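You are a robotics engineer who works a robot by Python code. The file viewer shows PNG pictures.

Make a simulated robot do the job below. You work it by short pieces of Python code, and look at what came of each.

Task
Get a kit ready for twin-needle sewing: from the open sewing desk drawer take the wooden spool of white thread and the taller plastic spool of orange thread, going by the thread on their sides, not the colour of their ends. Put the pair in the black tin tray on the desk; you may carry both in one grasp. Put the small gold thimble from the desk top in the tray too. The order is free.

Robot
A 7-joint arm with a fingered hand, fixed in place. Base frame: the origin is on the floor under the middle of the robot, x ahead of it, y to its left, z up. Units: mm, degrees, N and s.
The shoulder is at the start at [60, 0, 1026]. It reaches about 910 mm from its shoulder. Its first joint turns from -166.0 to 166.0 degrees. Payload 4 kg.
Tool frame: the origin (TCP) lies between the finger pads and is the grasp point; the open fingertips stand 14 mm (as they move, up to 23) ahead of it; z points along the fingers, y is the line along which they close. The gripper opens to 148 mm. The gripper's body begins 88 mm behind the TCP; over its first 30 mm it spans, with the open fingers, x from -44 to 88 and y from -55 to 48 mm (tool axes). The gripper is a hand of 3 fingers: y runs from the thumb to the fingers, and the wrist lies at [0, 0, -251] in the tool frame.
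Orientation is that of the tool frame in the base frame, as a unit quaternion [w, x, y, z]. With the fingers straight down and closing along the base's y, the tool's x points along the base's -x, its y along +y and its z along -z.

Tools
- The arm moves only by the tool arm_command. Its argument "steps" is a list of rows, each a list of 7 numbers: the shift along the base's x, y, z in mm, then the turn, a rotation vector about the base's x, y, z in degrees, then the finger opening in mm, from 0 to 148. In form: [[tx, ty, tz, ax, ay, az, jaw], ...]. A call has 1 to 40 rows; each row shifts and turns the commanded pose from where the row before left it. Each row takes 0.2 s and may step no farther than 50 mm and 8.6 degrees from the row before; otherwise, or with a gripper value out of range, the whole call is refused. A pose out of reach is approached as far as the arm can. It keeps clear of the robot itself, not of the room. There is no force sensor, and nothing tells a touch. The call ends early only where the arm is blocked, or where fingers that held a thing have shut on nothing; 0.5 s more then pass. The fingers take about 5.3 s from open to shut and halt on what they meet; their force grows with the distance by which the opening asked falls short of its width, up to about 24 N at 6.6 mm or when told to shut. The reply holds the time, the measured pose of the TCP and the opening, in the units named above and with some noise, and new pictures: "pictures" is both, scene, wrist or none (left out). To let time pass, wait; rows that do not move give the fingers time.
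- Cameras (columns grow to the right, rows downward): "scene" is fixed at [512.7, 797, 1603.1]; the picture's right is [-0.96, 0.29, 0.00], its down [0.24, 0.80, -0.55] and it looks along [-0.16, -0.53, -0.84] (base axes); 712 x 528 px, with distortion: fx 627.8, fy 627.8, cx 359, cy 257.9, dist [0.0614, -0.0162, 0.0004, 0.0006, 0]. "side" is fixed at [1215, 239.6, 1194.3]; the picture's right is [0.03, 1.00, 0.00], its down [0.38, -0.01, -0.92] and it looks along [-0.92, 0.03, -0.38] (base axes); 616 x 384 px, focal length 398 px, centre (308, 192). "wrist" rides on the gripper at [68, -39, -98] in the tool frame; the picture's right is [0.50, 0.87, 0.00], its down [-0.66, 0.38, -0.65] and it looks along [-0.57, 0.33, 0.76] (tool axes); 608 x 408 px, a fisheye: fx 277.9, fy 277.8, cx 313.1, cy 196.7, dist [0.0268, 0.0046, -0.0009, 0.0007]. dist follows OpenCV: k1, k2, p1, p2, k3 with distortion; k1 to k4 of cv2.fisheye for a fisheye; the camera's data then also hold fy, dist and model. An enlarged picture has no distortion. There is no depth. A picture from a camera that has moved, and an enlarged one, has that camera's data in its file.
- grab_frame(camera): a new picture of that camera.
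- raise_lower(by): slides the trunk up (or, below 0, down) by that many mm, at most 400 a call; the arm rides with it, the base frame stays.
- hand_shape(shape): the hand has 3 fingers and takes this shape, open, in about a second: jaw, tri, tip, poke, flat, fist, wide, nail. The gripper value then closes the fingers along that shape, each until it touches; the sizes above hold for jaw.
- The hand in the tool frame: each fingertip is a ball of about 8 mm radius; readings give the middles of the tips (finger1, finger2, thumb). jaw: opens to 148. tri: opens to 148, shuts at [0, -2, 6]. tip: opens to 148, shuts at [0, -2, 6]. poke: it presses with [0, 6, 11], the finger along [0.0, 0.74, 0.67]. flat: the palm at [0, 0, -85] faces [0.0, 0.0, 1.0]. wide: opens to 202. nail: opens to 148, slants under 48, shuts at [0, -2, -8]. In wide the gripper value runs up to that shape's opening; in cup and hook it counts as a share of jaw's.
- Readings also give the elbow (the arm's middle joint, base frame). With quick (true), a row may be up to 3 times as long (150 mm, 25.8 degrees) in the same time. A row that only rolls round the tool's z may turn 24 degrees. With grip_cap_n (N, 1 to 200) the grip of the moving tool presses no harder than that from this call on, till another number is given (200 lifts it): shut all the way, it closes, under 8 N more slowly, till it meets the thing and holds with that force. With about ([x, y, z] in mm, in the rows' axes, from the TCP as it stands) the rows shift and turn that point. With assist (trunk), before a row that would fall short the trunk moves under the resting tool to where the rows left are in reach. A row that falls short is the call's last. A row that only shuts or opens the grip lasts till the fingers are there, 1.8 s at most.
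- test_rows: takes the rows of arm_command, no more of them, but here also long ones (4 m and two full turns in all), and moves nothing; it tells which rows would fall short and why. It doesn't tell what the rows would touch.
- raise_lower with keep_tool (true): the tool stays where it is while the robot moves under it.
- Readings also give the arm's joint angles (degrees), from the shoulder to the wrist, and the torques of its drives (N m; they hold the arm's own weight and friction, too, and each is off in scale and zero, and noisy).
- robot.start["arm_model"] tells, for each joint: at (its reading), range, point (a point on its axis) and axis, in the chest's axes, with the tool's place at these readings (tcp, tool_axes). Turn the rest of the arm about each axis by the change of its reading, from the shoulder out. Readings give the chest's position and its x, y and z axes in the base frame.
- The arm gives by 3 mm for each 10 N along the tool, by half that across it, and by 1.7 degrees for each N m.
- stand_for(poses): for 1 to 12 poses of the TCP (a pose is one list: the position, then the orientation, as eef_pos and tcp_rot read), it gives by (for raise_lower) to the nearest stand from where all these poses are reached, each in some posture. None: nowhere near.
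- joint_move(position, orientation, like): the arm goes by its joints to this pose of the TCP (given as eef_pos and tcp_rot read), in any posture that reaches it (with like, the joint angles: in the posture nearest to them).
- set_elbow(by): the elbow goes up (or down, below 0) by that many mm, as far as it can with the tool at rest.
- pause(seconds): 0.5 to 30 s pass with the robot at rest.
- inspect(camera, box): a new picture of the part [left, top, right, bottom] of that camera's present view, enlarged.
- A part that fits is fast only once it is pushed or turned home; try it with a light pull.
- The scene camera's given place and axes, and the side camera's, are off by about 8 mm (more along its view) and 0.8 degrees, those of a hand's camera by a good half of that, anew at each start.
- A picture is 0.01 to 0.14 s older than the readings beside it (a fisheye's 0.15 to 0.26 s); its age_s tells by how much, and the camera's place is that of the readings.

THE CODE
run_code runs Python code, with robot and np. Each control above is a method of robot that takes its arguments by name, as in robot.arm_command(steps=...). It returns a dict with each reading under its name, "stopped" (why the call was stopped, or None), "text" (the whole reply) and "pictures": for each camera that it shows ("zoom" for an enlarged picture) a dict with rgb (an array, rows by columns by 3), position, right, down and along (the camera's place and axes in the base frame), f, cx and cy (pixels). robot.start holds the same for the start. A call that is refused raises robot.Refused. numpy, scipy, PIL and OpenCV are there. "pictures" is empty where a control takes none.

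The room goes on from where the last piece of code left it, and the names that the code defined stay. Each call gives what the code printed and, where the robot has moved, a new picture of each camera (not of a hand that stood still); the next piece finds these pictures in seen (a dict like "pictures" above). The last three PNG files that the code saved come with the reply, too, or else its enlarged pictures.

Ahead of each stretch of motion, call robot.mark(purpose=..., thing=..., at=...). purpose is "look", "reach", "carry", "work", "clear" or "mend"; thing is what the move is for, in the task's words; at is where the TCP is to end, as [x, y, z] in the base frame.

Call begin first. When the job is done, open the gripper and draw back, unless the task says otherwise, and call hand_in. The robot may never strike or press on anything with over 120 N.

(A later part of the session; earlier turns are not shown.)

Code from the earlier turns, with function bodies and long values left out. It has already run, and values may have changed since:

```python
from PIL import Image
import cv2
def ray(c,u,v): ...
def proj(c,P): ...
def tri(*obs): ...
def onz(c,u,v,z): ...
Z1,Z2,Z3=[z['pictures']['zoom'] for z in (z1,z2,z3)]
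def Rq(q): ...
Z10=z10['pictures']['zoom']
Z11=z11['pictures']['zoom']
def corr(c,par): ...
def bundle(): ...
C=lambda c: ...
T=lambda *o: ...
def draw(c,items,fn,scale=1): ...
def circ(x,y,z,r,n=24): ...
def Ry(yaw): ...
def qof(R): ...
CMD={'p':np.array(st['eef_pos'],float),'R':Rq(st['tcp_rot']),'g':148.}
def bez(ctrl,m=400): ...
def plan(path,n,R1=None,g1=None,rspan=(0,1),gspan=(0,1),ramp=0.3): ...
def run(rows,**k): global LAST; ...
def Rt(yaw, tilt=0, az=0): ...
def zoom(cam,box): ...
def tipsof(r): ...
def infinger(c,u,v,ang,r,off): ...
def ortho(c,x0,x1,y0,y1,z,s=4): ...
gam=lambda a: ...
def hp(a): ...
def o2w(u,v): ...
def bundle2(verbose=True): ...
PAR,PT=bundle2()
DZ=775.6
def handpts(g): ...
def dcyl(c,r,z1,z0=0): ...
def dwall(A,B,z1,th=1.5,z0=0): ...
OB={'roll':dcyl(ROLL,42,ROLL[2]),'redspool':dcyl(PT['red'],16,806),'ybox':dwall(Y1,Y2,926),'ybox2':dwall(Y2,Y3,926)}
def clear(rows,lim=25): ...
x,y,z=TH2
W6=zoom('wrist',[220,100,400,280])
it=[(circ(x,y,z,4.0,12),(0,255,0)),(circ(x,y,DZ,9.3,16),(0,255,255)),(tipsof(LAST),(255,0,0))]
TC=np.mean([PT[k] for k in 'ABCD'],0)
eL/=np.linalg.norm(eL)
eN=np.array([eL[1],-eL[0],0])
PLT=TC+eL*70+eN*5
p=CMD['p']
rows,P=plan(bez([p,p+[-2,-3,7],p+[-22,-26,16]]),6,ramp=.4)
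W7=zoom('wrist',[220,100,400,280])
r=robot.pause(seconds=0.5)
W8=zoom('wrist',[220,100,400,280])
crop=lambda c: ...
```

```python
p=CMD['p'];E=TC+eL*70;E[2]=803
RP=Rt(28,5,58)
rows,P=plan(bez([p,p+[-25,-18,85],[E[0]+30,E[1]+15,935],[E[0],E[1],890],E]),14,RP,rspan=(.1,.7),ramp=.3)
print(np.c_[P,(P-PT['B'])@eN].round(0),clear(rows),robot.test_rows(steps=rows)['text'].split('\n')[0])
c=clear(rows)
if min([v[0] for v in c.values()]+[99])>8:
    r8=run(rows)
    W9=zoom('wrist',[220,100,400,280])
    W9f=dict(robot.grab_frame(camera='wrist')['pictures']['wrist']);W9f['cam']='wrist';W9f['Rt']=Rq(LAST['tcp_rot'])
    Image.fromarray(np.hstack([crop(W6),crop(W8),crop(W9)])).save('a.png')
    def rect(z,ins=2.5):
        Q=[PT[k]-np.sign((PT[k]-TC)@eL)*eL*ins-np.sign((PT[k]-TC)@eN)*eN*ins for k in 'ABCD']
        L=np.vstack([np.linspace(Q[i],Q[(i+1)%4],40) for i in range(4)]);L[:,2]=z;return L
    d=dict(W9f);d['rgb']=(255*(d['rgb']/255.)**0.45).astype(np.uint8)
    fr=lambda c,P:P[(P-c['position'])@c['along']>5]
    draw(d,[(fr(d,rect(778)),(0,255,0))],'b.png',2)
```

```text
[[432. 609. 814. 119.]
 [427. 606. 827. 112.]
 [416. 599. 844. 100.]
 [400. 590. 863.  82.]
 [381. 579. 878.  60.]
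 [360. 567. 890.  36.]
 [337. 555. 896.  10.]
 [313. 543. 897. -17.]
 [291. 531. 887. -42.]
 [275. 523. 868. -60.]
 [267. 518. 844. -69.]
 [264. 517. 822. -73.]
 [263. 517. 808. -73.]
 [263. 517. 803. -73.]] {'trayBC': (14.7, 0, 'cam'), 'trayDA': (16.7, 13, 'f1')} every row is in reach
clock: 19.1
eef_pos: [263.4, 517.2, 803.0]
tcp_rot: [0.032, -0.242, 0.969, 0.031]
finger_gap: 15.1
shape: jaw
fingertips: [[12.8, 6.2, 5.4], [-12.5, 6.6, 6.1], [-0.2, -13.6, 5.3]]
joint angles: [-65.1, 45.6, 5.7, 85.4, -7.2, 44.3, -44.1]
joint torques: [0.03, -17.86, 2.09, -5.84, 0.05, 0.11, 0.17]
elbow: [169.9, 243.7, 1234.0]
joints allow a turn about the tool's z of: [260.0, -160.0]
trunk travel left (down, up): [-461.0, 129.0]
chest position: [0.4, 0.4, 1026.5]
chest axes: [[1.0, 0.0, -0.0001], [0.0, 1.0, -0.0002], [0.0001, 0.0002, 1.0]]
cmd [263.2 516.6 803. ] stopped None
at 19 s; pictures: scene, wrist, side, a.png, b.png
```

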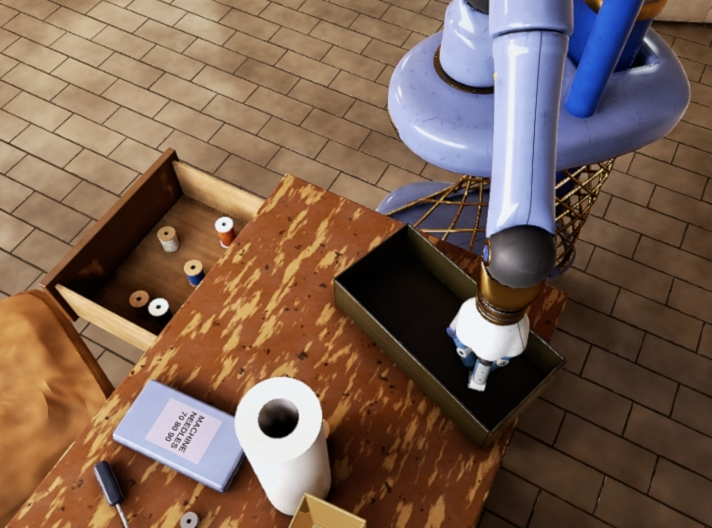

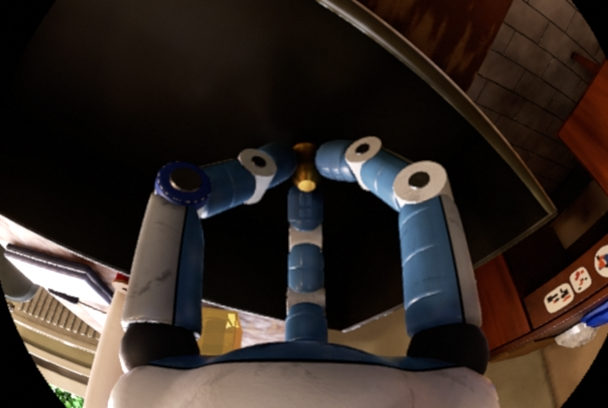

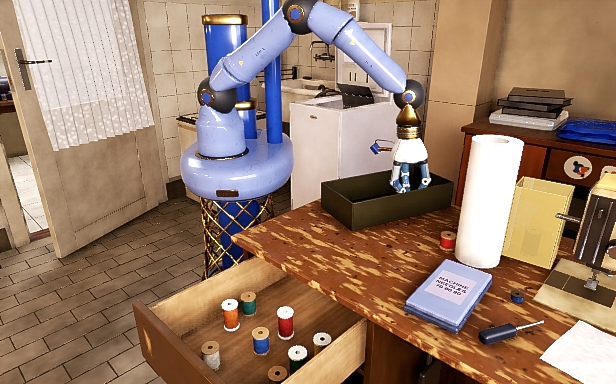

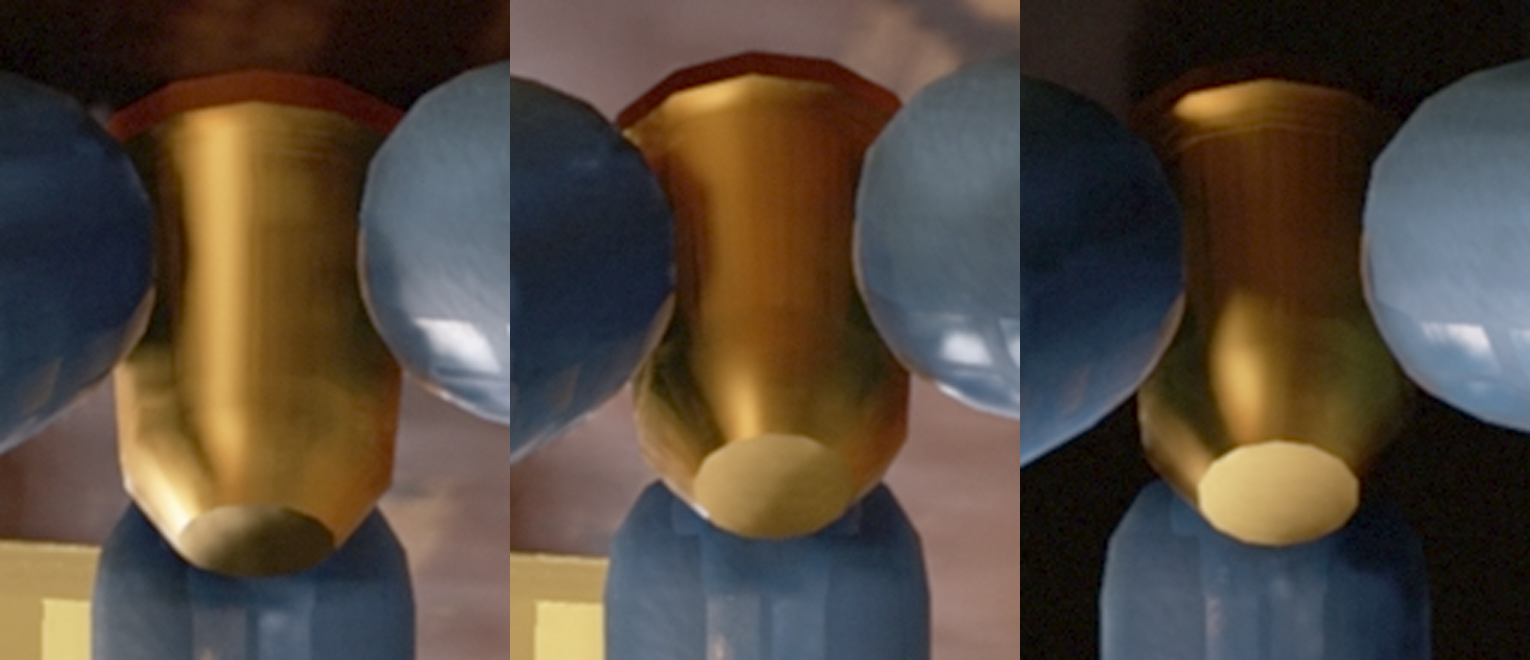

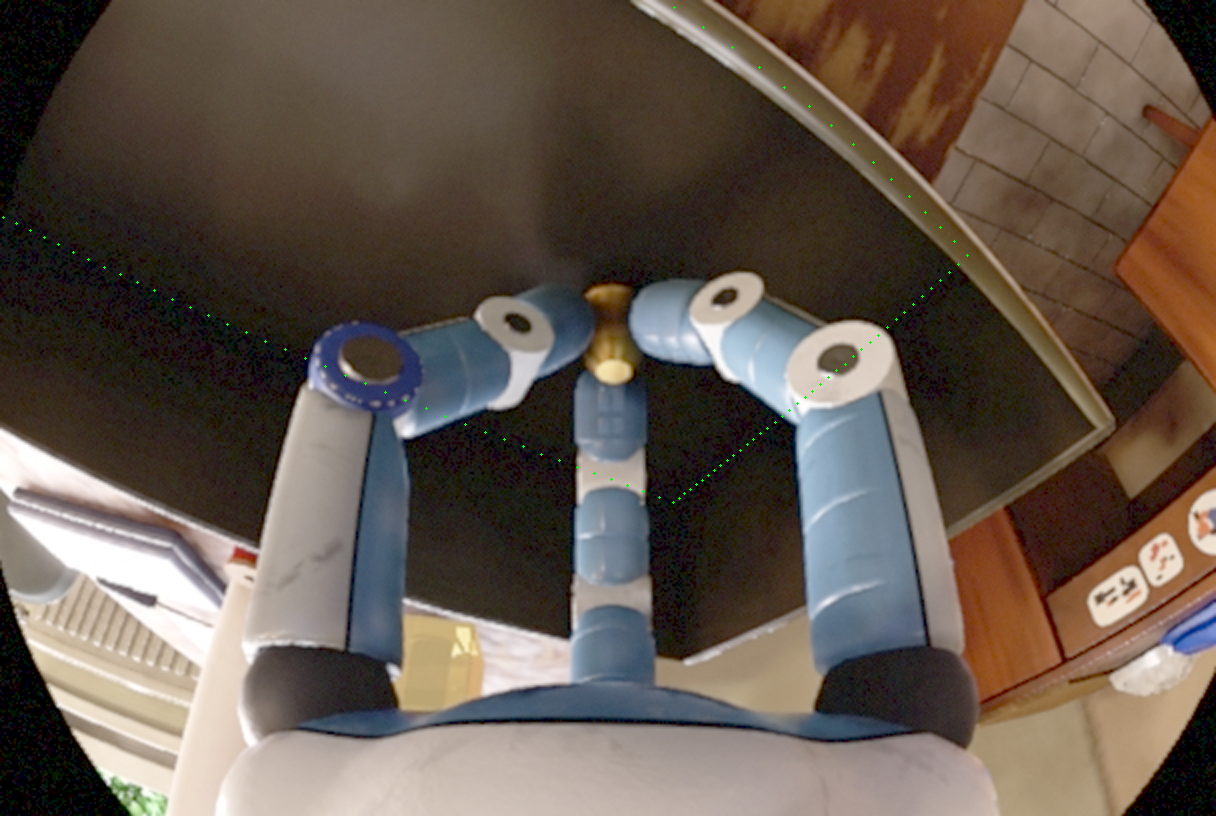

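```python
r=run([[0,0,-3.5,0,0,0,13.8],[0,0,-3,0,0,0,13.8],[0,0,0,0,0,0,13.8]])
robot.mark(purpose='clear',thing='small gold thimble',at=[float(CMD['p'][0]),float(CMD['p'][1]),880.])
r=run([[0,0,0,0,0,0,28]])
W10=zoom('wrist',[220,100,400,280])
SP={k:PT[k] for k in ('white','orange','blue','brown','green')}
SP['teal']=onz(C(Z1),234.5,88,PT['white'][2]);SP['red2']=onz(C(Z1),359.5,141,PT['orange'][2]);SP['yellow']=onz(C(Z1),484.5,231.5,PT['orange'][2])
zf=PT['front1'][2];zs=T((Z10,70,208),(Z11,359,63))[0][2]
E1,E2=onz(C(Z11),624,90,775),onz(C(Z11),283,524,775)
F1,F2=onz(C(Z11),364,35,zf),onz(C(Z11),68,352,zf)
Sa,Sb=onz(C(Z11),359,65,zs),onz(C(Z11),570,157,zs)
print(SP,zs,E1,E2,F1,F2,Sa,Sb)
uw=lambda P:(round((P[0]+P[1])/2**.5,1),round((P[0]-P[1])/2**.5,1))
print('floor edge side1',[uw(onz(C(Z2),*p,634.5)) for p in [(345,6),(565,107)]],[uw(onz(C(Z1),*p,634.5)) for p in [(5,224),(370,16)]],'top',uw(Sa),uw(Sb))
print('floor edge front',[uw(onz(C(Z2),*p,634.5)) for p in [(326,3),(150,203)]],uw(F1),uw(F2),'orange',uw(SP['orange']),'white',uw(SP['white']))
OB['deskedge']=dwall(E1,E2,776,0,755);OB['front']=dwall(F1,F2,zf,0);OB['side1']=dwall(Sa,Sb,zs,0)
for k,v in SP.items(): OB[k]=dcyl(v,16,v[2])
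def pclear(p,R,g,skip):
    nm,S=handpts(g);out={}
    for dz in (0,15,30,50,70):
        P=p+[0,0,dz]+R.apply(S[:,:3])
        for k,f in OB.items():
            if k!=skip: out[k]=min(out.get(k,999),round(float((f(P)-S[:,3]).min()),1))
    return {k:v for k,v in out.items() if v<20}
for nme,zt_ in (('white',660),('orange',673)):
    for yaw in range(-20,100,10):
        R=Rt(yaw);print(nme,yaw,pclear(np.r_[SP[nme][:2],zt_+6],R,46,nme))
```

```text
clock: 20.0
eef_pos: [263.8, 516.4, 796.7]
tcp_rot: [0.032, -0.242, 0.969, 0.031]
finger_gap: 15.0
shape: jaw
fingertips: [[12.8, 6.2, 5.4], [-12.5, 6.6, 6.1], [-0.2, -13.6, 5.3]]
joint angles: [-65.1, 46.2, 5.7, 85.4, -7.3, 43.7, -44.0]
joint torques: [0.3, -16.93, 2.35, -5.4, 0.04, 0.09, 0.21]
elbow: [170.7, 244.9, 1232.9]
joints allow a turn about the tool's z of: [260.0, -160.0]
trunk travel left (down, up): [-461.0, 129.0]
chest position: [0.2, 0.3, 1026.5]
chest axes: [[1.0, 0.0, 0.0001], [0.0, 1.0, -0.0001], [-0.0001, 0.0001, 1.0]]
cmd [263.2 516.6 796.5] stopped None
clock: 21.3
eef_pos: [264.2, 519.2, 796.7]
tcp_rot: [0.032, -0.242, 0.969, 0.031]
finger_gap: 29.0
shape: jaw
fingertips: [[18.4, 10.4, 6.5], [-18.9, 10.7, 6.6], [0.6, -21.6, 5.4]]
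joint angles: [-65.1, 46.2, 5.7, 85.4, -7.4, 43.6, -44.0]
joint torques: [-0.03, -18.2, 1.81, -6.58, 0.06, 0.17, 0.19]
elbow: [169.2, 245.2, 1232.3]
joints allow a turn about the tool's z of: [260.0, -160.0]
trunk travel left (down, up): [-461.0, 129.0]
chest position: [0.3, 0.4, 1026.5]
chest axes: [[1.0, 0.0, 0.0], [0.0, 1.0, -0.0002], [0.0, 0.0002, 1.0]]
cmd [263.2 516.6 796.5] stopped None
{'white': array([662.98268939,  71.86770379, 675.43551842]), 'orange': array([559.52092229,  90.79255197, 688.63918837]), 'blue': array([627.75091077, 157.69751871, 675.48461427]), 'brown': array([723.93298182, 194.08772469, 675.32382946]), 'green': array([692.30470399, 227.23286627, 688.58660667]), 'teal': array([517.8, 122.1, 675.4]), 'red2': array([587. , 202.9, 688.6]), 'yellow': array([661.5, 271. , 688.6])} 730.5 [432.9  81.3 775. ] [711.7 359.3 775. ] [612.9 -60.9 741.8] [845.6 172.  741.8] [622.2 -41.4 730.5] [482.3  95.7 730.5]
floor edge side1 [(np.float64(410.4), np.float64(463.3)), (np.float64(410.1), np.float64(325.6))] [(np.float64(411.9), np.float64(421.2)), (np.float64(411.8), np.float64(124.6))] top (np.float64(410.7), np.float64(469.2)) (np.float64(408.7), np.float64(273.4))
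floor edge front [(np.float64(413.4), np.float64(473.3)), (np.float64(556.8), np.float64(473.3))] (np.float64(390.3), np.float64(476.4)) (np.float64(719.6), np.float64(476.3)) orange (np.float64(459.8), np.float64(331.4)) white (np.float64(519.6), np.float64(418.0))
white -20 {'front': 14.1}
white -10 {'front': 14.1}
white 0 {'front': 6.6}
white 10 {'front': 0.3}
white 20 {'front': -4.6}
white 30 {'front': -8.0}
white 40 {'front': -9.7}
white 50 {'front': -9.7}
white 60 {'front': -8.0}
white 70 {'front': -4.7}
white 80 {'front': 0.2}
white 90 {'front': 6.5}
orange -20 {'deskedge': 14.5, 'side1': -11.2, 'teal': -4.2}
orange -10 {'deskedge': 14.6, 'side1': -7.9, 'teal': -6.0}
orange 0 {'deskedge': 16.3, 'side1': -1.7, 'teal': -5.6}
orange 10 {'deskedge': 19.6, 'side1': 5.8, 'teal': -2.9}
orange 20 {'side1': 6.7, 'teal': 1.7}
orange 30 {'side1': -0.9, 'teal': 7.2}
orange 40 {'side1': -7.3, 'teal': 13.1}
orange 50 {'side1': -11.7, 'teal': 19.0}
orange 60 {'side1': -10.6, 'teal': 16.8}
orange 70 {'side1': -10.8, 'teal': 10.8}
orange 80 {'deskedge': 19.6, 'side1': -10.7, 'teal': 5.0}
orange 90 {'deskedge': 16.2, 'side1': -10.8, 'teal': -0.2}
at 21 s; pictures: scene, wrist, side, 078_zoom.png
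```

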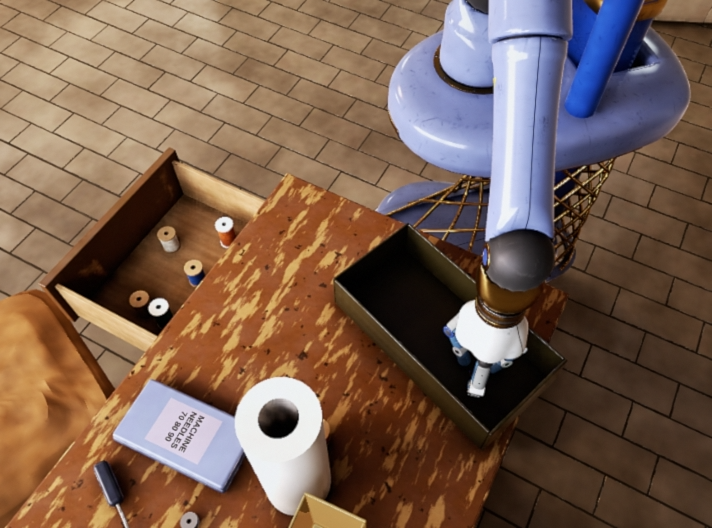

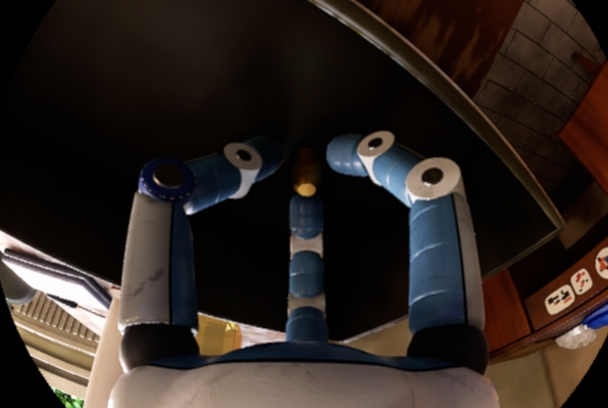

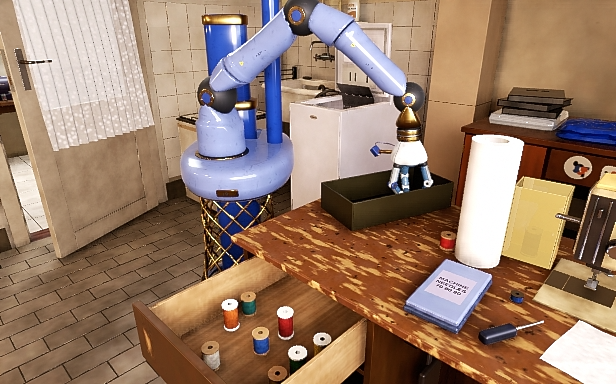

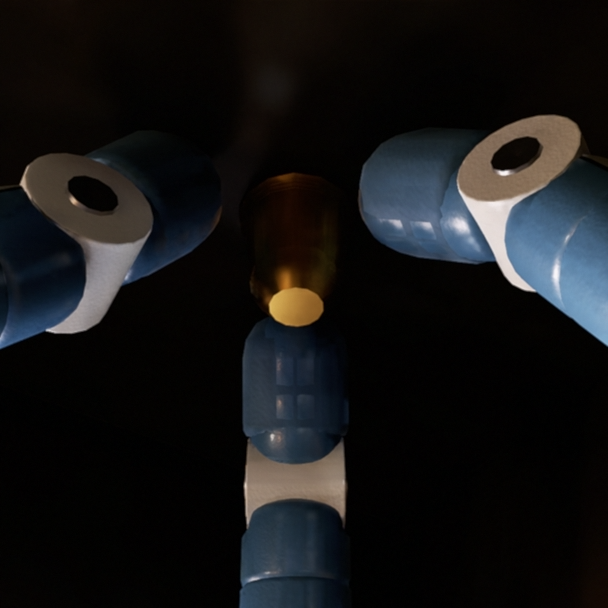

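```python
def ddesk(P):
    u=(P[:,0]+P[:,1])/2**.5;w=(P[:,0]-P[:,1])/2**.5
    q=np.stack([363.6-u,w-249,P[:,2]-DZ,755-P[:,2]],1)
    return np.where((q>0).any(1),np.linalg.norm(np.maximum(q,0),axis=1),q.max(1))
OB['deskedge']=ddesk
THP=onz(C(W10),296,307,799.5);print(THP);OB['thimble']=dcyl(THP,8,799.5)
RO=Rt(27,8,225);zo=RO.apply([0,0,1])
GO=np.r_[SP['orange'][:2],672]-6*zo;HO=GO+[0,0,42]
print(pclear(GO,RO,45,'x'))
p=CMD['p'].copy();up=-CMD['R'].apply([0,0,1])
M=np.array([410,305,905.]);dM=np.array([0.57,-0.82,0])
path=np.vstack([bez([p,p+up*85,M-dM*210+[0,0,0],M]),bez([M,M+dM*215,HO+[4,4,160],HO])])
rows,P=plan(path,26,RO,45,rspan=(.2,.8),gspan=(.3,.5),ramp=.28)
print(P.round(0),clear(rows),robot.test_rows(steps=rows+[[0,0,-42,0,0,0,45]])['text'])
```

```text
[262.4 519.9 799.5]
{'side1': 8.0, 'orange': 5.3, 'teal': 5.7}
[[263. 516. 800.]
 [263. 515. 811.]
 [264. 512. 828.]
 [268. 505. 849.]
 [278. 490. 870.]
 [294. 468. 885.]
 [313. 442. 894.]
 [332. 415. 899.]
 [352. 388. 902.]
 [371. 360. 904.]
 [391. 333. 905.]
 [410. 305. 905.]
 [429. 277. 905.]
 [449. 250. 904.]
 [468. 222. 902.]
 [488. 195. 898.]
 [507. 168. 891.]
 [526. 143. 879.]
 [542. 121. 859.]
 [552. 106. 832.]
 [558.  98. 802.]
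 [560.  95. 775.]
 [560.  93. 752.]
 [560.  92. 734.]
 [560.  91. 724.]
 [560.  91. 720.]] {'trayBC': (20.4, 0, 'f2'), 'trayDA': (11.3, 1, 'f1'), 'deskedge': (7.3, 0, 'f1'), 'side1': (14.9, 25, 'f1'), 'orange': (16.9, 25, 'f2'), 'thimble': (2.6, 1, 'f2')} every row is in reach
fingertips at the last pose, as now bent (base frame): [[539.0, 93.0, 674.0], [573.0, 110.0, 669.0], [571.0, 72.0, 674.0]]
at 21 s; pictures: scene, wrist, side
```

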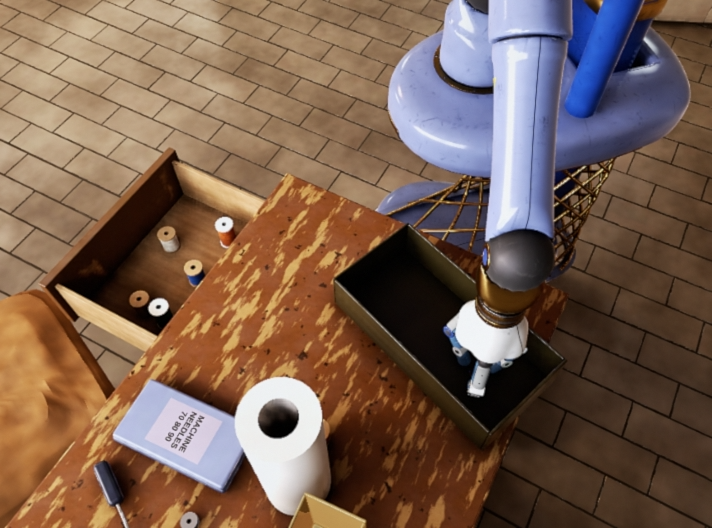

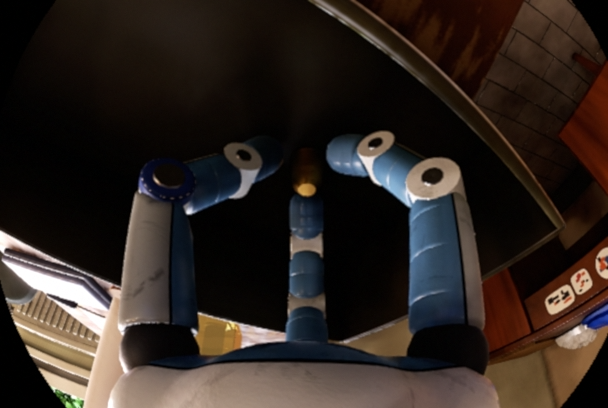

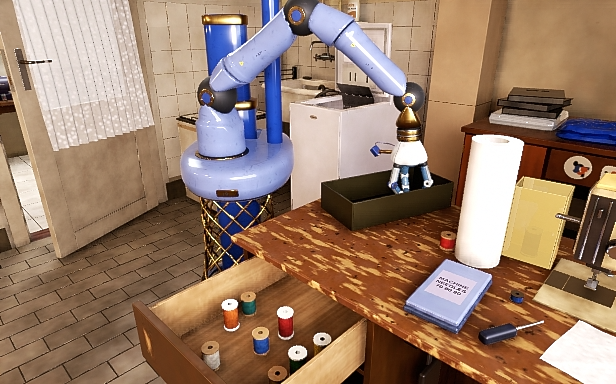

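```python
path=np.vstack([bez([p,p+[0,0,100],M-dM*210,M]),bez([M,M+dM*215,HO+[4,4,160],HO])])
rows,P=plan(path,26,RO,45,rspan=(.2,.8),gspan=(.3,.5),ramp=.28)
print(clear(rows))
robot.mark(purpose='reach',thing='plastic spool of orange thread',at=GO.tolist())
r9=run(rows)
W11=zoom('wrist',[170,40,450,320]);S11=zoom('side',[180,240,290,340]);S12=zoom('scene',[160,150,310,270])
def spool(k,P=None,zb=634.5):
    x,y,z=SP[k] if P is None else P
    return [(circ(x,y,z,16),(0,255,0)),(circ(x,y,zb,16),(0,255,255)),([[x,y,z]],(0,255,0))]
it=spool('orange')+spool('teal')+[(tipsof(LAST),(255,0,0)),(np.linspace(Sa,Sb,30),(255,0,255))]
draw(W11,it,'a.png',1.5);draw(S11,it,'b.png',2);draw(S12,it,'c.png',1.5)
```

```text
{'trayBC': (20.3, 0, 'f2'), 'trayDA': (12.1, 0, 'f1'), 'deskedge': (7.3, 0, 'f1'), 'side1': (14.9, 25, 'f1'), 'orange': (16.9, 25, 'f2'), 'thimble': (3.3, 0, 'f2')}
clock: 26.9
eef_pos: [560.7, 92.8, 719.4]
tcp_rot: [-0.062, -0.235, 0.969, -0.036]
finger_gap: 44.7
shape: jaw
fingertips: [[26.9, 15.0, 6.1], [-27.0, 15.2, 5.5], [-0.5, -30.4, 6.4]]
joint angles: [-14.4, 55.5, -2.8, 83.2, -2.6, 48.3, -102.7]
joint torques: [0.42, -18.04, 0.94, -5.77, -0.14, 0.46, 0.11]
elbow: [350.0, 74.1, 1187.2]
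joints allow a turn about the tool's z of: [310.0, -100.0]
trunk travel left (down, up): [-461.0, 129.0]
chest position: [0.3, 0.3, 1026.7]
chest axes: [[1.0, 0.0, 0.0], [0.0, 1.0, -0.0001], [0.0, 0.0001, 1.0]]
cmd [560.1  91.4 719.9] stopped None
at 27 s; pictures: scene, wrist, side, a.png, b.png, c.png
```

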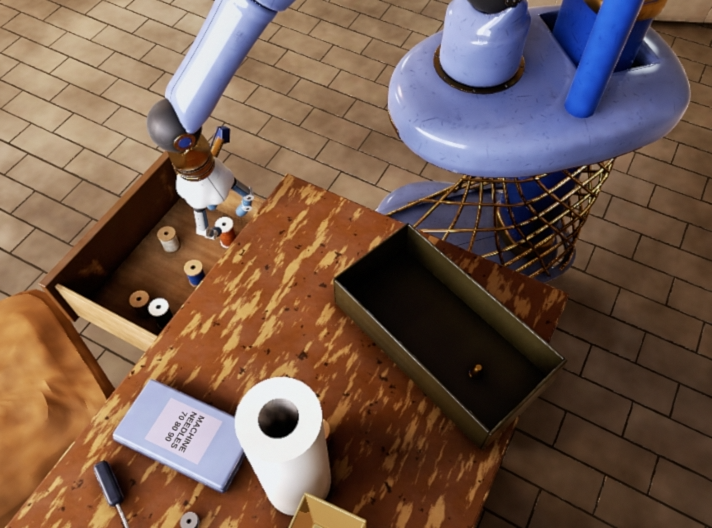

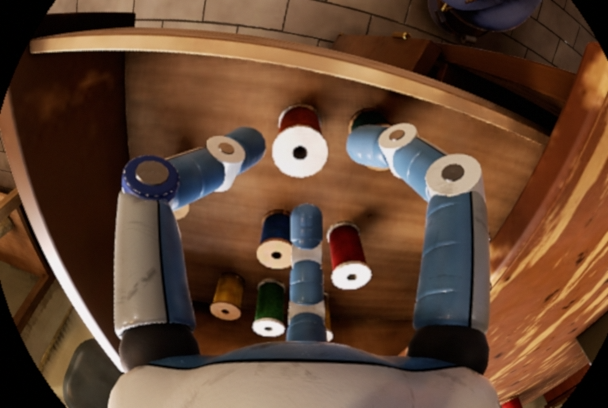

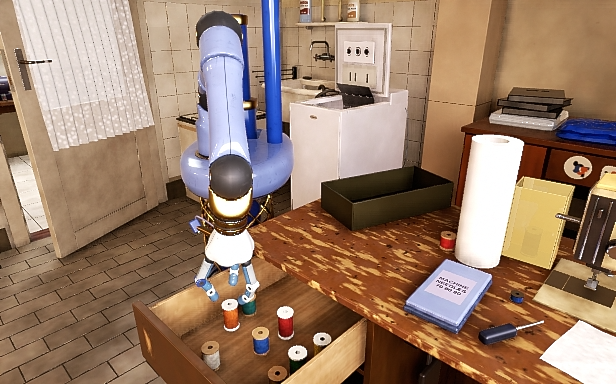

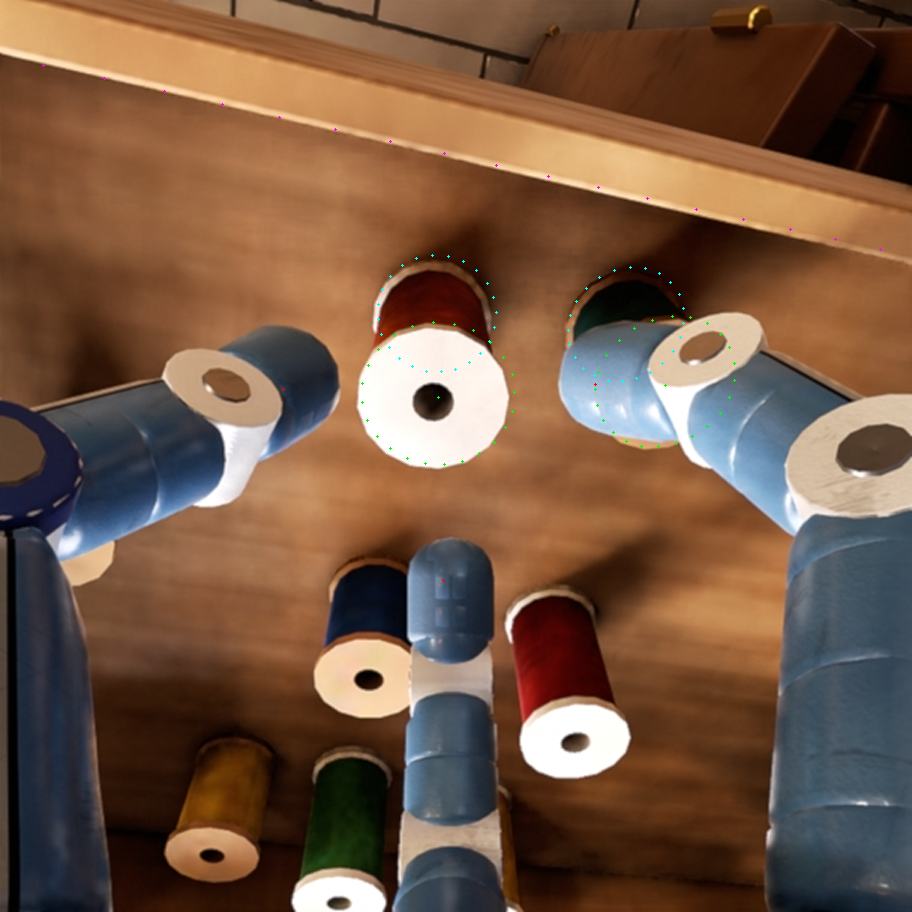

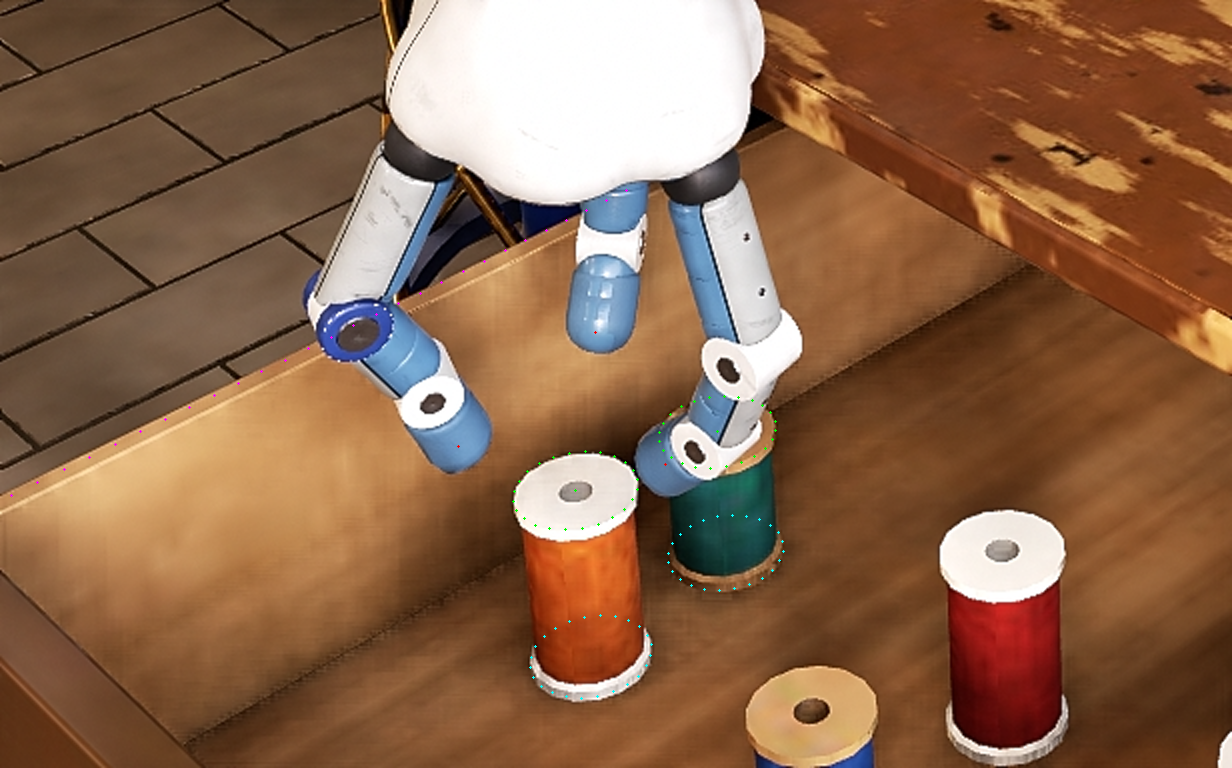

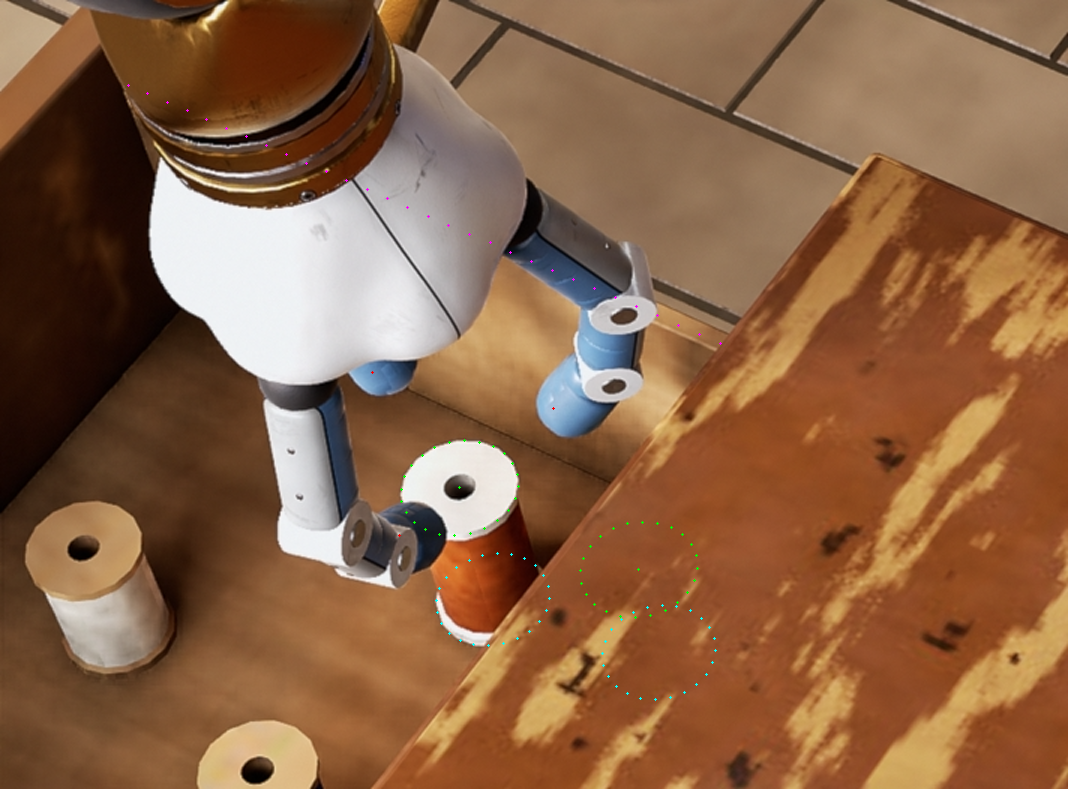

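```python
rows,P=plan([CMD['p'],GO+[0.9,-0.6,0]],6,ramp=.4)
r10=run(rows+[[0,0,0,0,0,0,25],[0,0,0,0,0,0,25]],grip_cap_n=4)
W12=zoom('wrist',[170,60,450,340]);S13=zoom('side',[180,260,290,350])
it=spool('orange')+spool('teal')+[(tipsof(LAST),(255,0,0))]
draw(W12,it,'a.png',1.2);draw(S13,it,'b.png',1.6)
```

```text
clock: 29.9
eef_pos: [561.3, 92.7, 676.0]
tcp_rot: [-0.062, -0.236, 0.969, -0.036]
finger_gap: 28.3
shape: jaw
fingertips: [[17.6, 9.4, 5.7], [-19.2, 11.0, 6.1], [0.0, -22.3, 6.1]]
joint angles: [-14.2, 61.0, -2.5, 81.0, -3.0, 45.1, -102.2]
joint torques: [0.48, -19.17, 1.24, -5.5, -0.06, 0.4, 0.12]
elbow: [362.4, 75.4, 1158.9]
joints allow a turn about the tool's z of: [310.0, -100.0]
trunk travel left (down, up): [-461.0, 129.0]
chest position: [0.4, 0.3, 1026.7]
chest axes: [[1.0, 0.0, -0.0001], [0.0, 1.0, -0.0001], [0.0001, 0.0001, 1.0]]
cmd [561.   90.8 677.9] stopped None
at 30 s; pictures: scene, wrist, side, a.png, b.png
```

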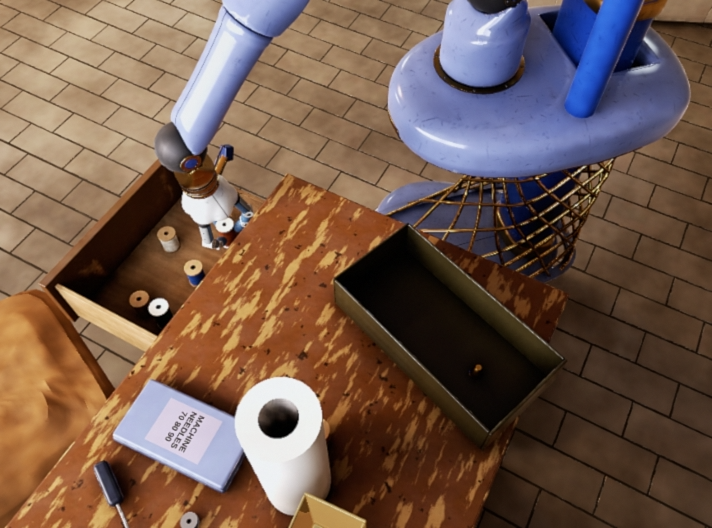

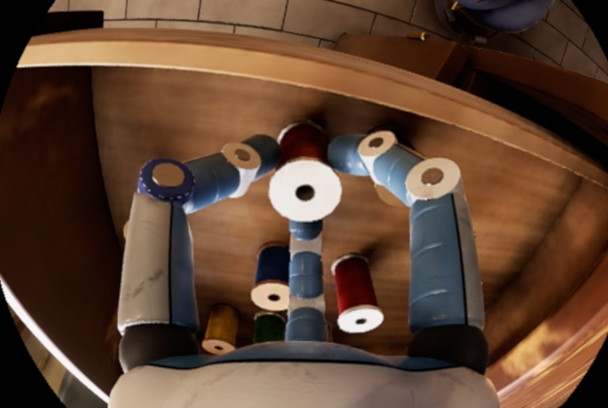

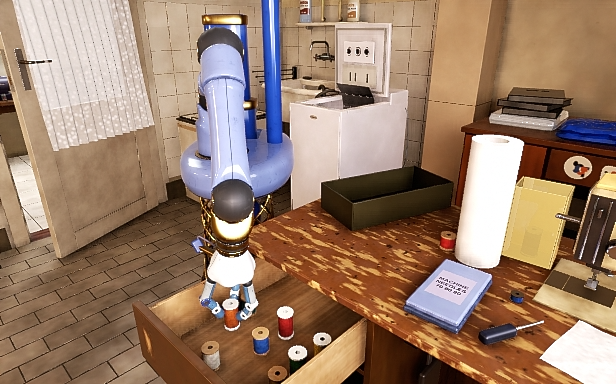

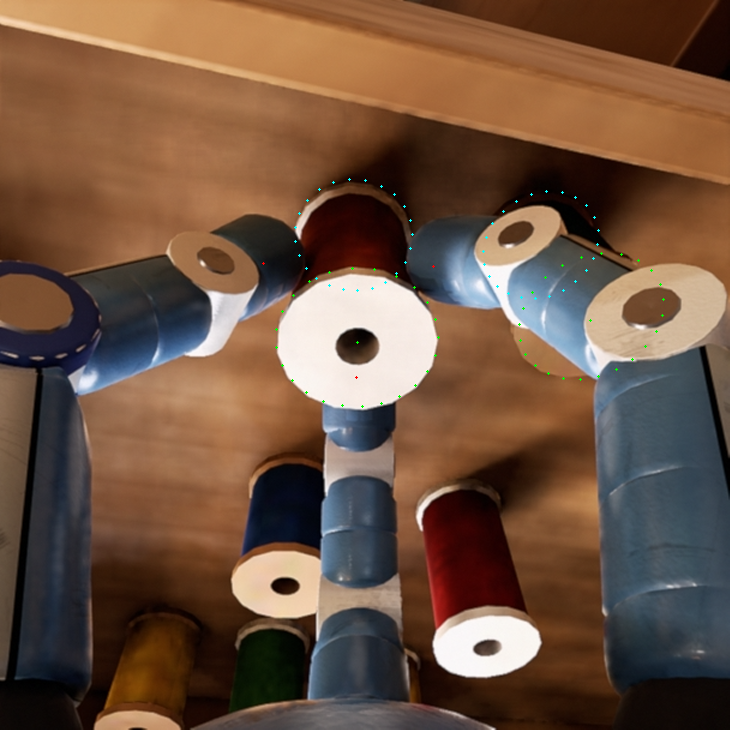

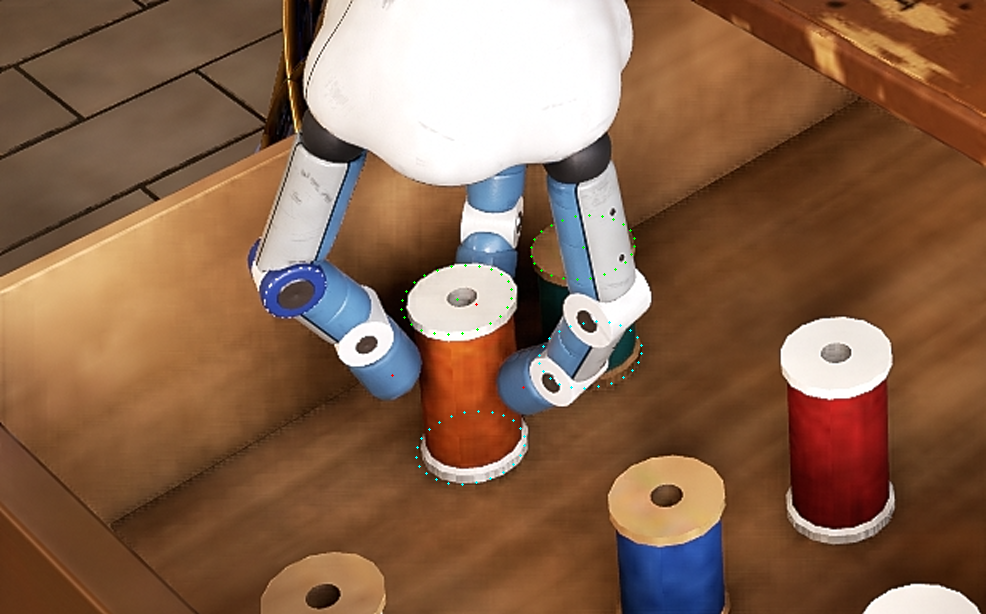

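```python
_hp=handpts;HELD=[]
def handpts(g):
    nm,S=_hp(g)
    if HELD: return nm+['held']*len(HELD),np.vstack([S,HELD])
    return nm,S
HELD[:]=[[0,0,10,17],[0,0,28,20]];OB.pop('orange')
p=CMD['p'].copy();E=TC-eN*8-eL*2;E[2]=829
RP=Rt(5,6,203)
M=np.array([435,265,930.]);dM=E-p;dM[2]=0;dM/=np.linalg.norm(dM)
path=np.vstack([bez([p,p+[2,2,230],M-dM*215,M]),bez([M,M+dM*200,E+[0,0,100],E])])
rows,P=plan(path,25,RP,rspan=(.3,.85),ramp=.3)
c=clear([r_[:6]+[29] for r_ in rows]);tr=robot.test_rows(steps=rows)['text'];print(c,tr)
if min(v[0] for v in c.values())>6 and tr.startswith('every'):
    robot.mark(purpose='carry',thing='plastic spool of orange thread',at=[float(E[0]),float(E[1]),819.5])
    r11=run(rows)
    W13=zoom('wrist',[170,60,450,340]);S14=zoom('scene',[370,260,510,380])
    # spool as it sat in the hand at the grasp
    Rr=Rq(r11['tcp_rot'])*Rq(r10['tcp_rot']).inv()
    mv=lambda P:Rr.apply(np.array(P)-r10['eef_pos'])+r11['eef_pos']
    it=[(mv(P_),c_) for P_,c_ in spool('orange',zb=635.3)]
    draw(W13,it,'a.png',1.2);draw(S14,it,'b.png',1.2)
```

```text
{'trayBC': (19.2, 24, 'f2'), 'deskedge': (5.6, 24, 'held'), 'side1': (11.6, 0, 'f1'), 'teal': (9.7, 0, 'f1')} every row is in reach
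fingertips at the last pose, as now bent (base frame): [[268.0, 457.0, 824.0], [305.0, 462.0, 821.0], [289.0, 427.0, 824.0]]
at 30 s; pictures: scene, wrist, side
```

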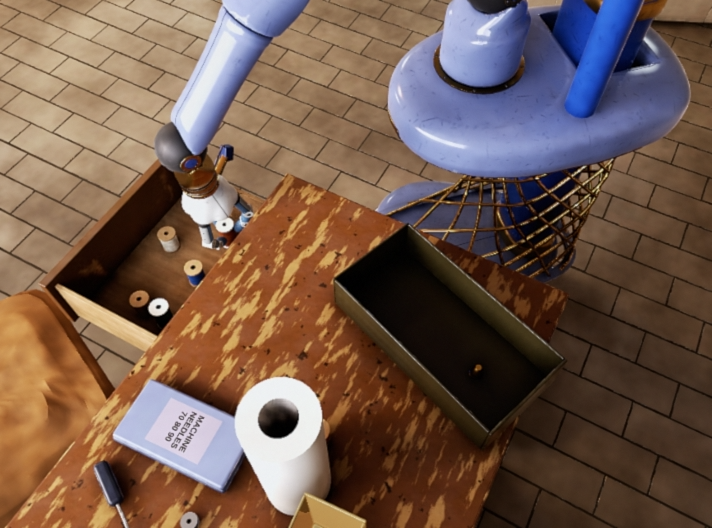

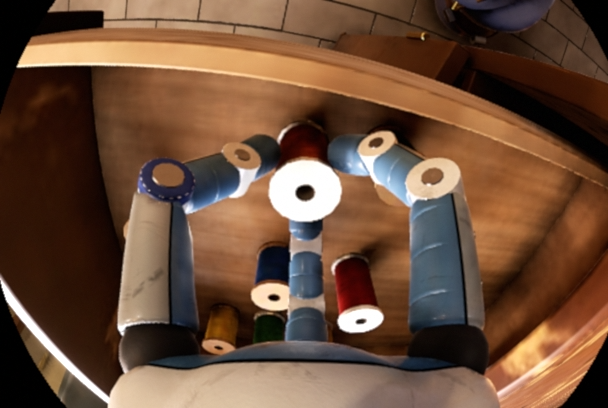

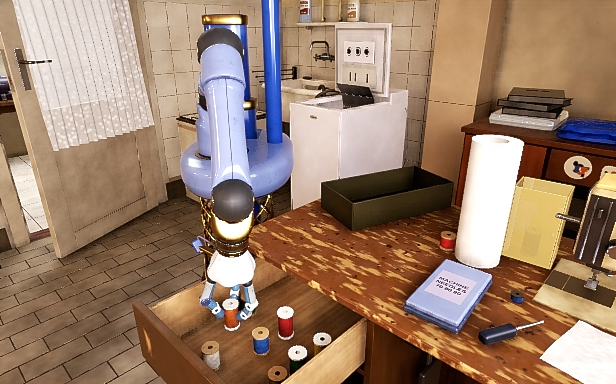

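```python
robot.mark(purpose='carry',thing='plastic spool of orange thread',at=[float(E[0]),float(E[1]),819.5])
r11=run(rows)
W13=zoom('wrist',[170,60,450,340]);S14=zoom('scene',[370,260,510,380])
Rr=Rq(r11['tcp_rot'])*Rq(r10['tcp_rot']).inv()
mv=lambda P:Rr.apply(np.array(P)-r10['eef_pos'])+r11['eef_pos']
it=[(mv(P_),c_) for P_,c_ in spool('orange',zb=635.3)]
draw(W13,it,'a.png',1.2);draw(S14,it,'b.png',1.2)
```

```text
clock: 35.4
eef_pos: [288.1, 448.9, 828.9]
tcp_rot: [-0.052, -0.046, 0.997, -0.02]
finger_gap: 28.7
shape: jaw
fingertips: [[17.6, 9.4, 5.7], [-20.3, 11.4, 5.5], [0.0, -22.3, 6.1]]
joint angles: [-58.6, 41.6, 3.9, 87.5, 1.6, 55.9, -34.6]
joint torques: [0.62, -17.48, 2.02, -6.25, 0.07, 0.27, 0.15]
elbow: [190.8, 213.5, 1252.3]
joints allow a turn about the tool's z of: [240.0, -180.0]
trunk travel left (down, up): [-461.0, 129.0]
chest position: [0.3, 0.4, 1026.5]
chest axes: [[1.0, 0.0, 0.0], [0.0, 1.0, -0.0002], [0.0, 0.0002, 1.0]]
cmd [286.3 447.9 829. ] stopped None
at 35 s; pictures: scene, wrist, side, a.png, b.png
```

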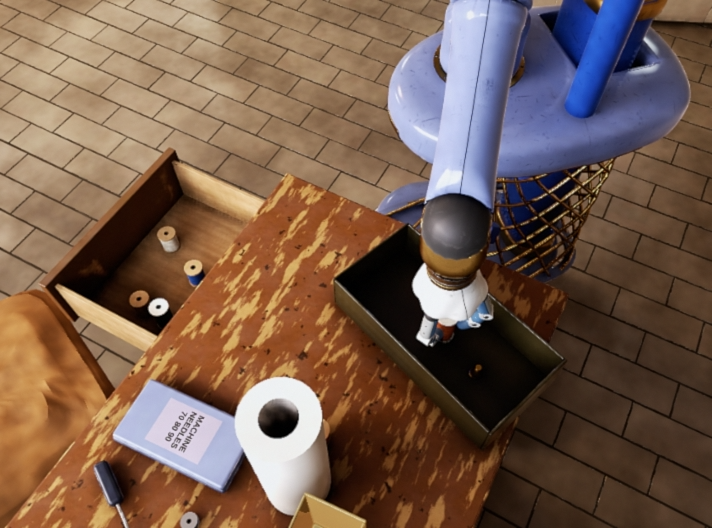

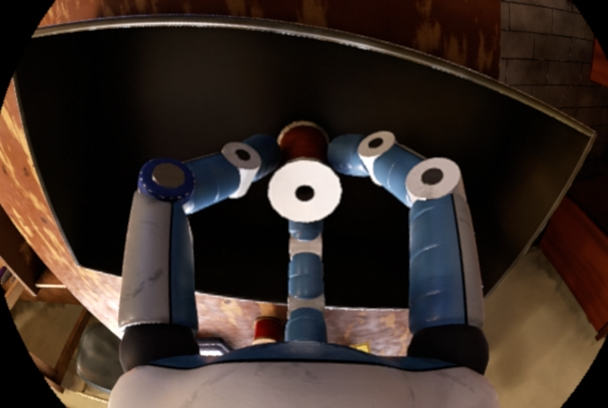

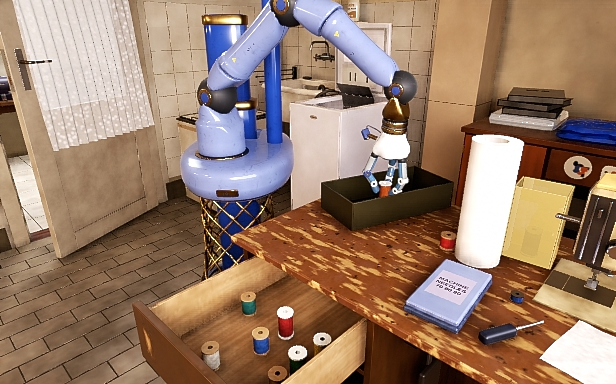

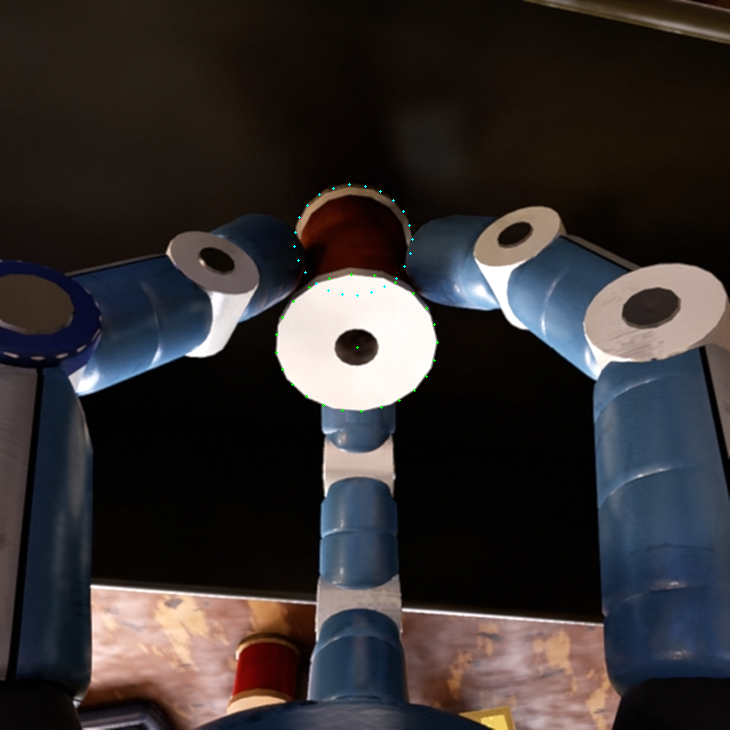

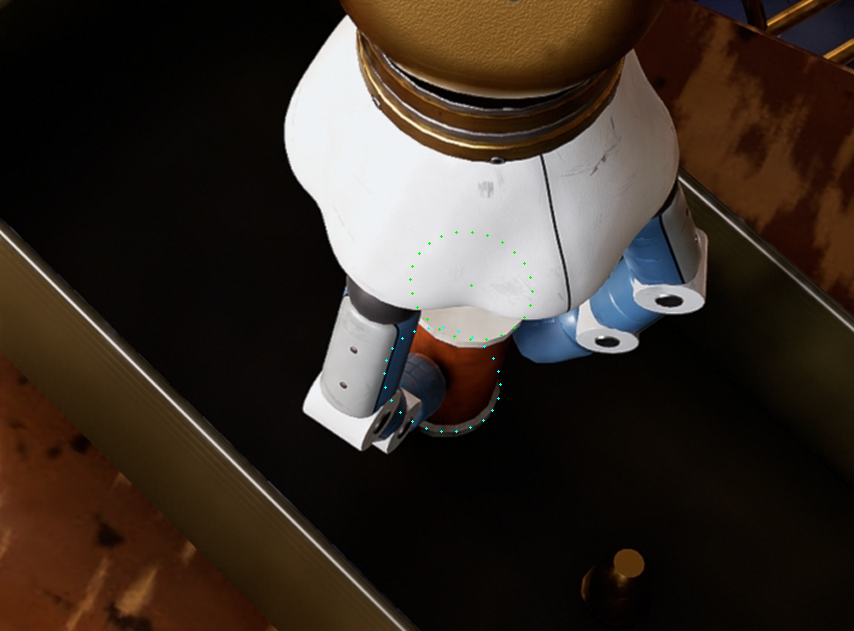

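```python
rows,P=plan([CMD['p'],CMD['p']+[0,0,-9.6]],3,Rt(5,8,203),ramp=.5)
r=run(rows+[[0,0,0,0,0,0,25]])
robot.mark(purpose='clear',thing='plastic spool of orange thread',at=[float(CMD['p'][0]),float(CMD['p'][1]),890.])
r12=run([[0,0,0,0,0,0,46]])
HELD[:]=[]
W14=zoom('wrist',[170,60,450,340])
Rr=Rq(r12['tcp_rot'])*Rq(r10['tcp_rot']).inv()
ORP=Rr.apply(SP['orange']-r10['eef_pos'])+r12['eef_pos'];print(ORP);OB['orangeP']=dcyl(ORP,16,ORP[2])
draw(W14,spool('orange',ORP,778.5),'a.png',1.2)
RW=Rt(-13);GW=np.r_[SP['white'][:2]+[0.8,-0.8],666];HW=GW+[0,0,38]
p=CMD['p'].copy();dM=HW-p;dM[2]=0;dM/=np.linalg.norm(dM);M=p+dM*235;M[2]=905
path=np.vstack([bez([p,p+[0,0,80],M-dM*225,M]),bez([M,M+dM*250,HW+[-6,6,150],HW])])
rowsW,P=plan(path,26,RW,48.5+.5,rspan=(.2,.8),ramp=.28)
for i,r_ in enumerate(rowsW): r_[6]=46 if i<10 else 49
print(clear(rowsW+[[0,0,-38,0,0,0,49]]),robot.test_rows(steps=rowsW+[[0,0,-38,0,0,0,49]])['text'])
```

```text
clock: 36.4
eef_pos: [287.3, 450.1, 820.4]
tcp_rot: [-0.066, -0.045, 0.996, -0.026]
finger_gap: 28.2
shape: jaw
fingertips: [[17.6, 9.4, 5.7], [-19.1, 10.6, 6.2], [0.0, -22.3, 6.1]]
joint angles: [-57.8, 43.6, 4.4, 85.6, 2.2, 57.4, -35.3]
joint torques: [0.53, -15.0, 1.95, -4.87, -0.08, 0.22, 0.17]
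elbow: [194.1, 221.2, 1247.7]
joints allow a turn about the tool's z of: [240.0, -180.0]
trunk travel left (down, up): [-461.0, 129.0]
chest position: [0.1, 0.2, 1026.5]
chest axes: [[1.0, 0.0, 0.0002], [0.0, 1.0, 0.0], [-0.0002, 0.0, 1.0]]
cmd [286.3 447.9 819.4] stopped None
clock: 37.6
eef_pos: [287.8, 449.2, 818.5]
tcp_rot: [-0.065, -0.046, 0.996, -0.026]
finger_gap: 45.2
shape: jaw
fingertips: [[27.0, 15.1, 6.3], [-27.2, 15.2, 6.5], [0.8, -30.7, 6.4]]
joint angles: [-57.8, 43.7, 4.3, 85.7, 2.1, 57.2, -35.4]
joint torques: [-0.22, -17.43, 2.05, -6.31, 0.14, 0.41, 0.13]
elbow: [194.5, 221.2, 1244.2]
joints allow a turn about the tool's z of: [240.0, -180.0]
trunk travel left (down, up): [-461.0, 129.0]
chest position: [0.3, 0.4, 1026.5]
chest axes: [[1.0, 0.0, 0.0], [0.0, 1.0, -0.0002], [0.0, 0.0002, 1.0]]
cmd [286.3 447.9 819.4] stopped None
[285.3630218  448.16140193 831.1307169 ]
{'trayBC': (8.7, 0, 'f2'), 'trayDA': (24.9, 0, 'f1'), 'front': (15.1, 26, 'th'), 'white': (6.5, 26, 'f1'), 'orangeP': (5.4, 1, 'f1')} every row is in reach
fingertips at the last pose, as now bent (base frame): [[642.0, 93.0, 660.0], [695.0, 81.0, 660.0], [658.0, 42.0, 660.0]]
at 38 s; pictures: scene, wrist, side, a.png
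```

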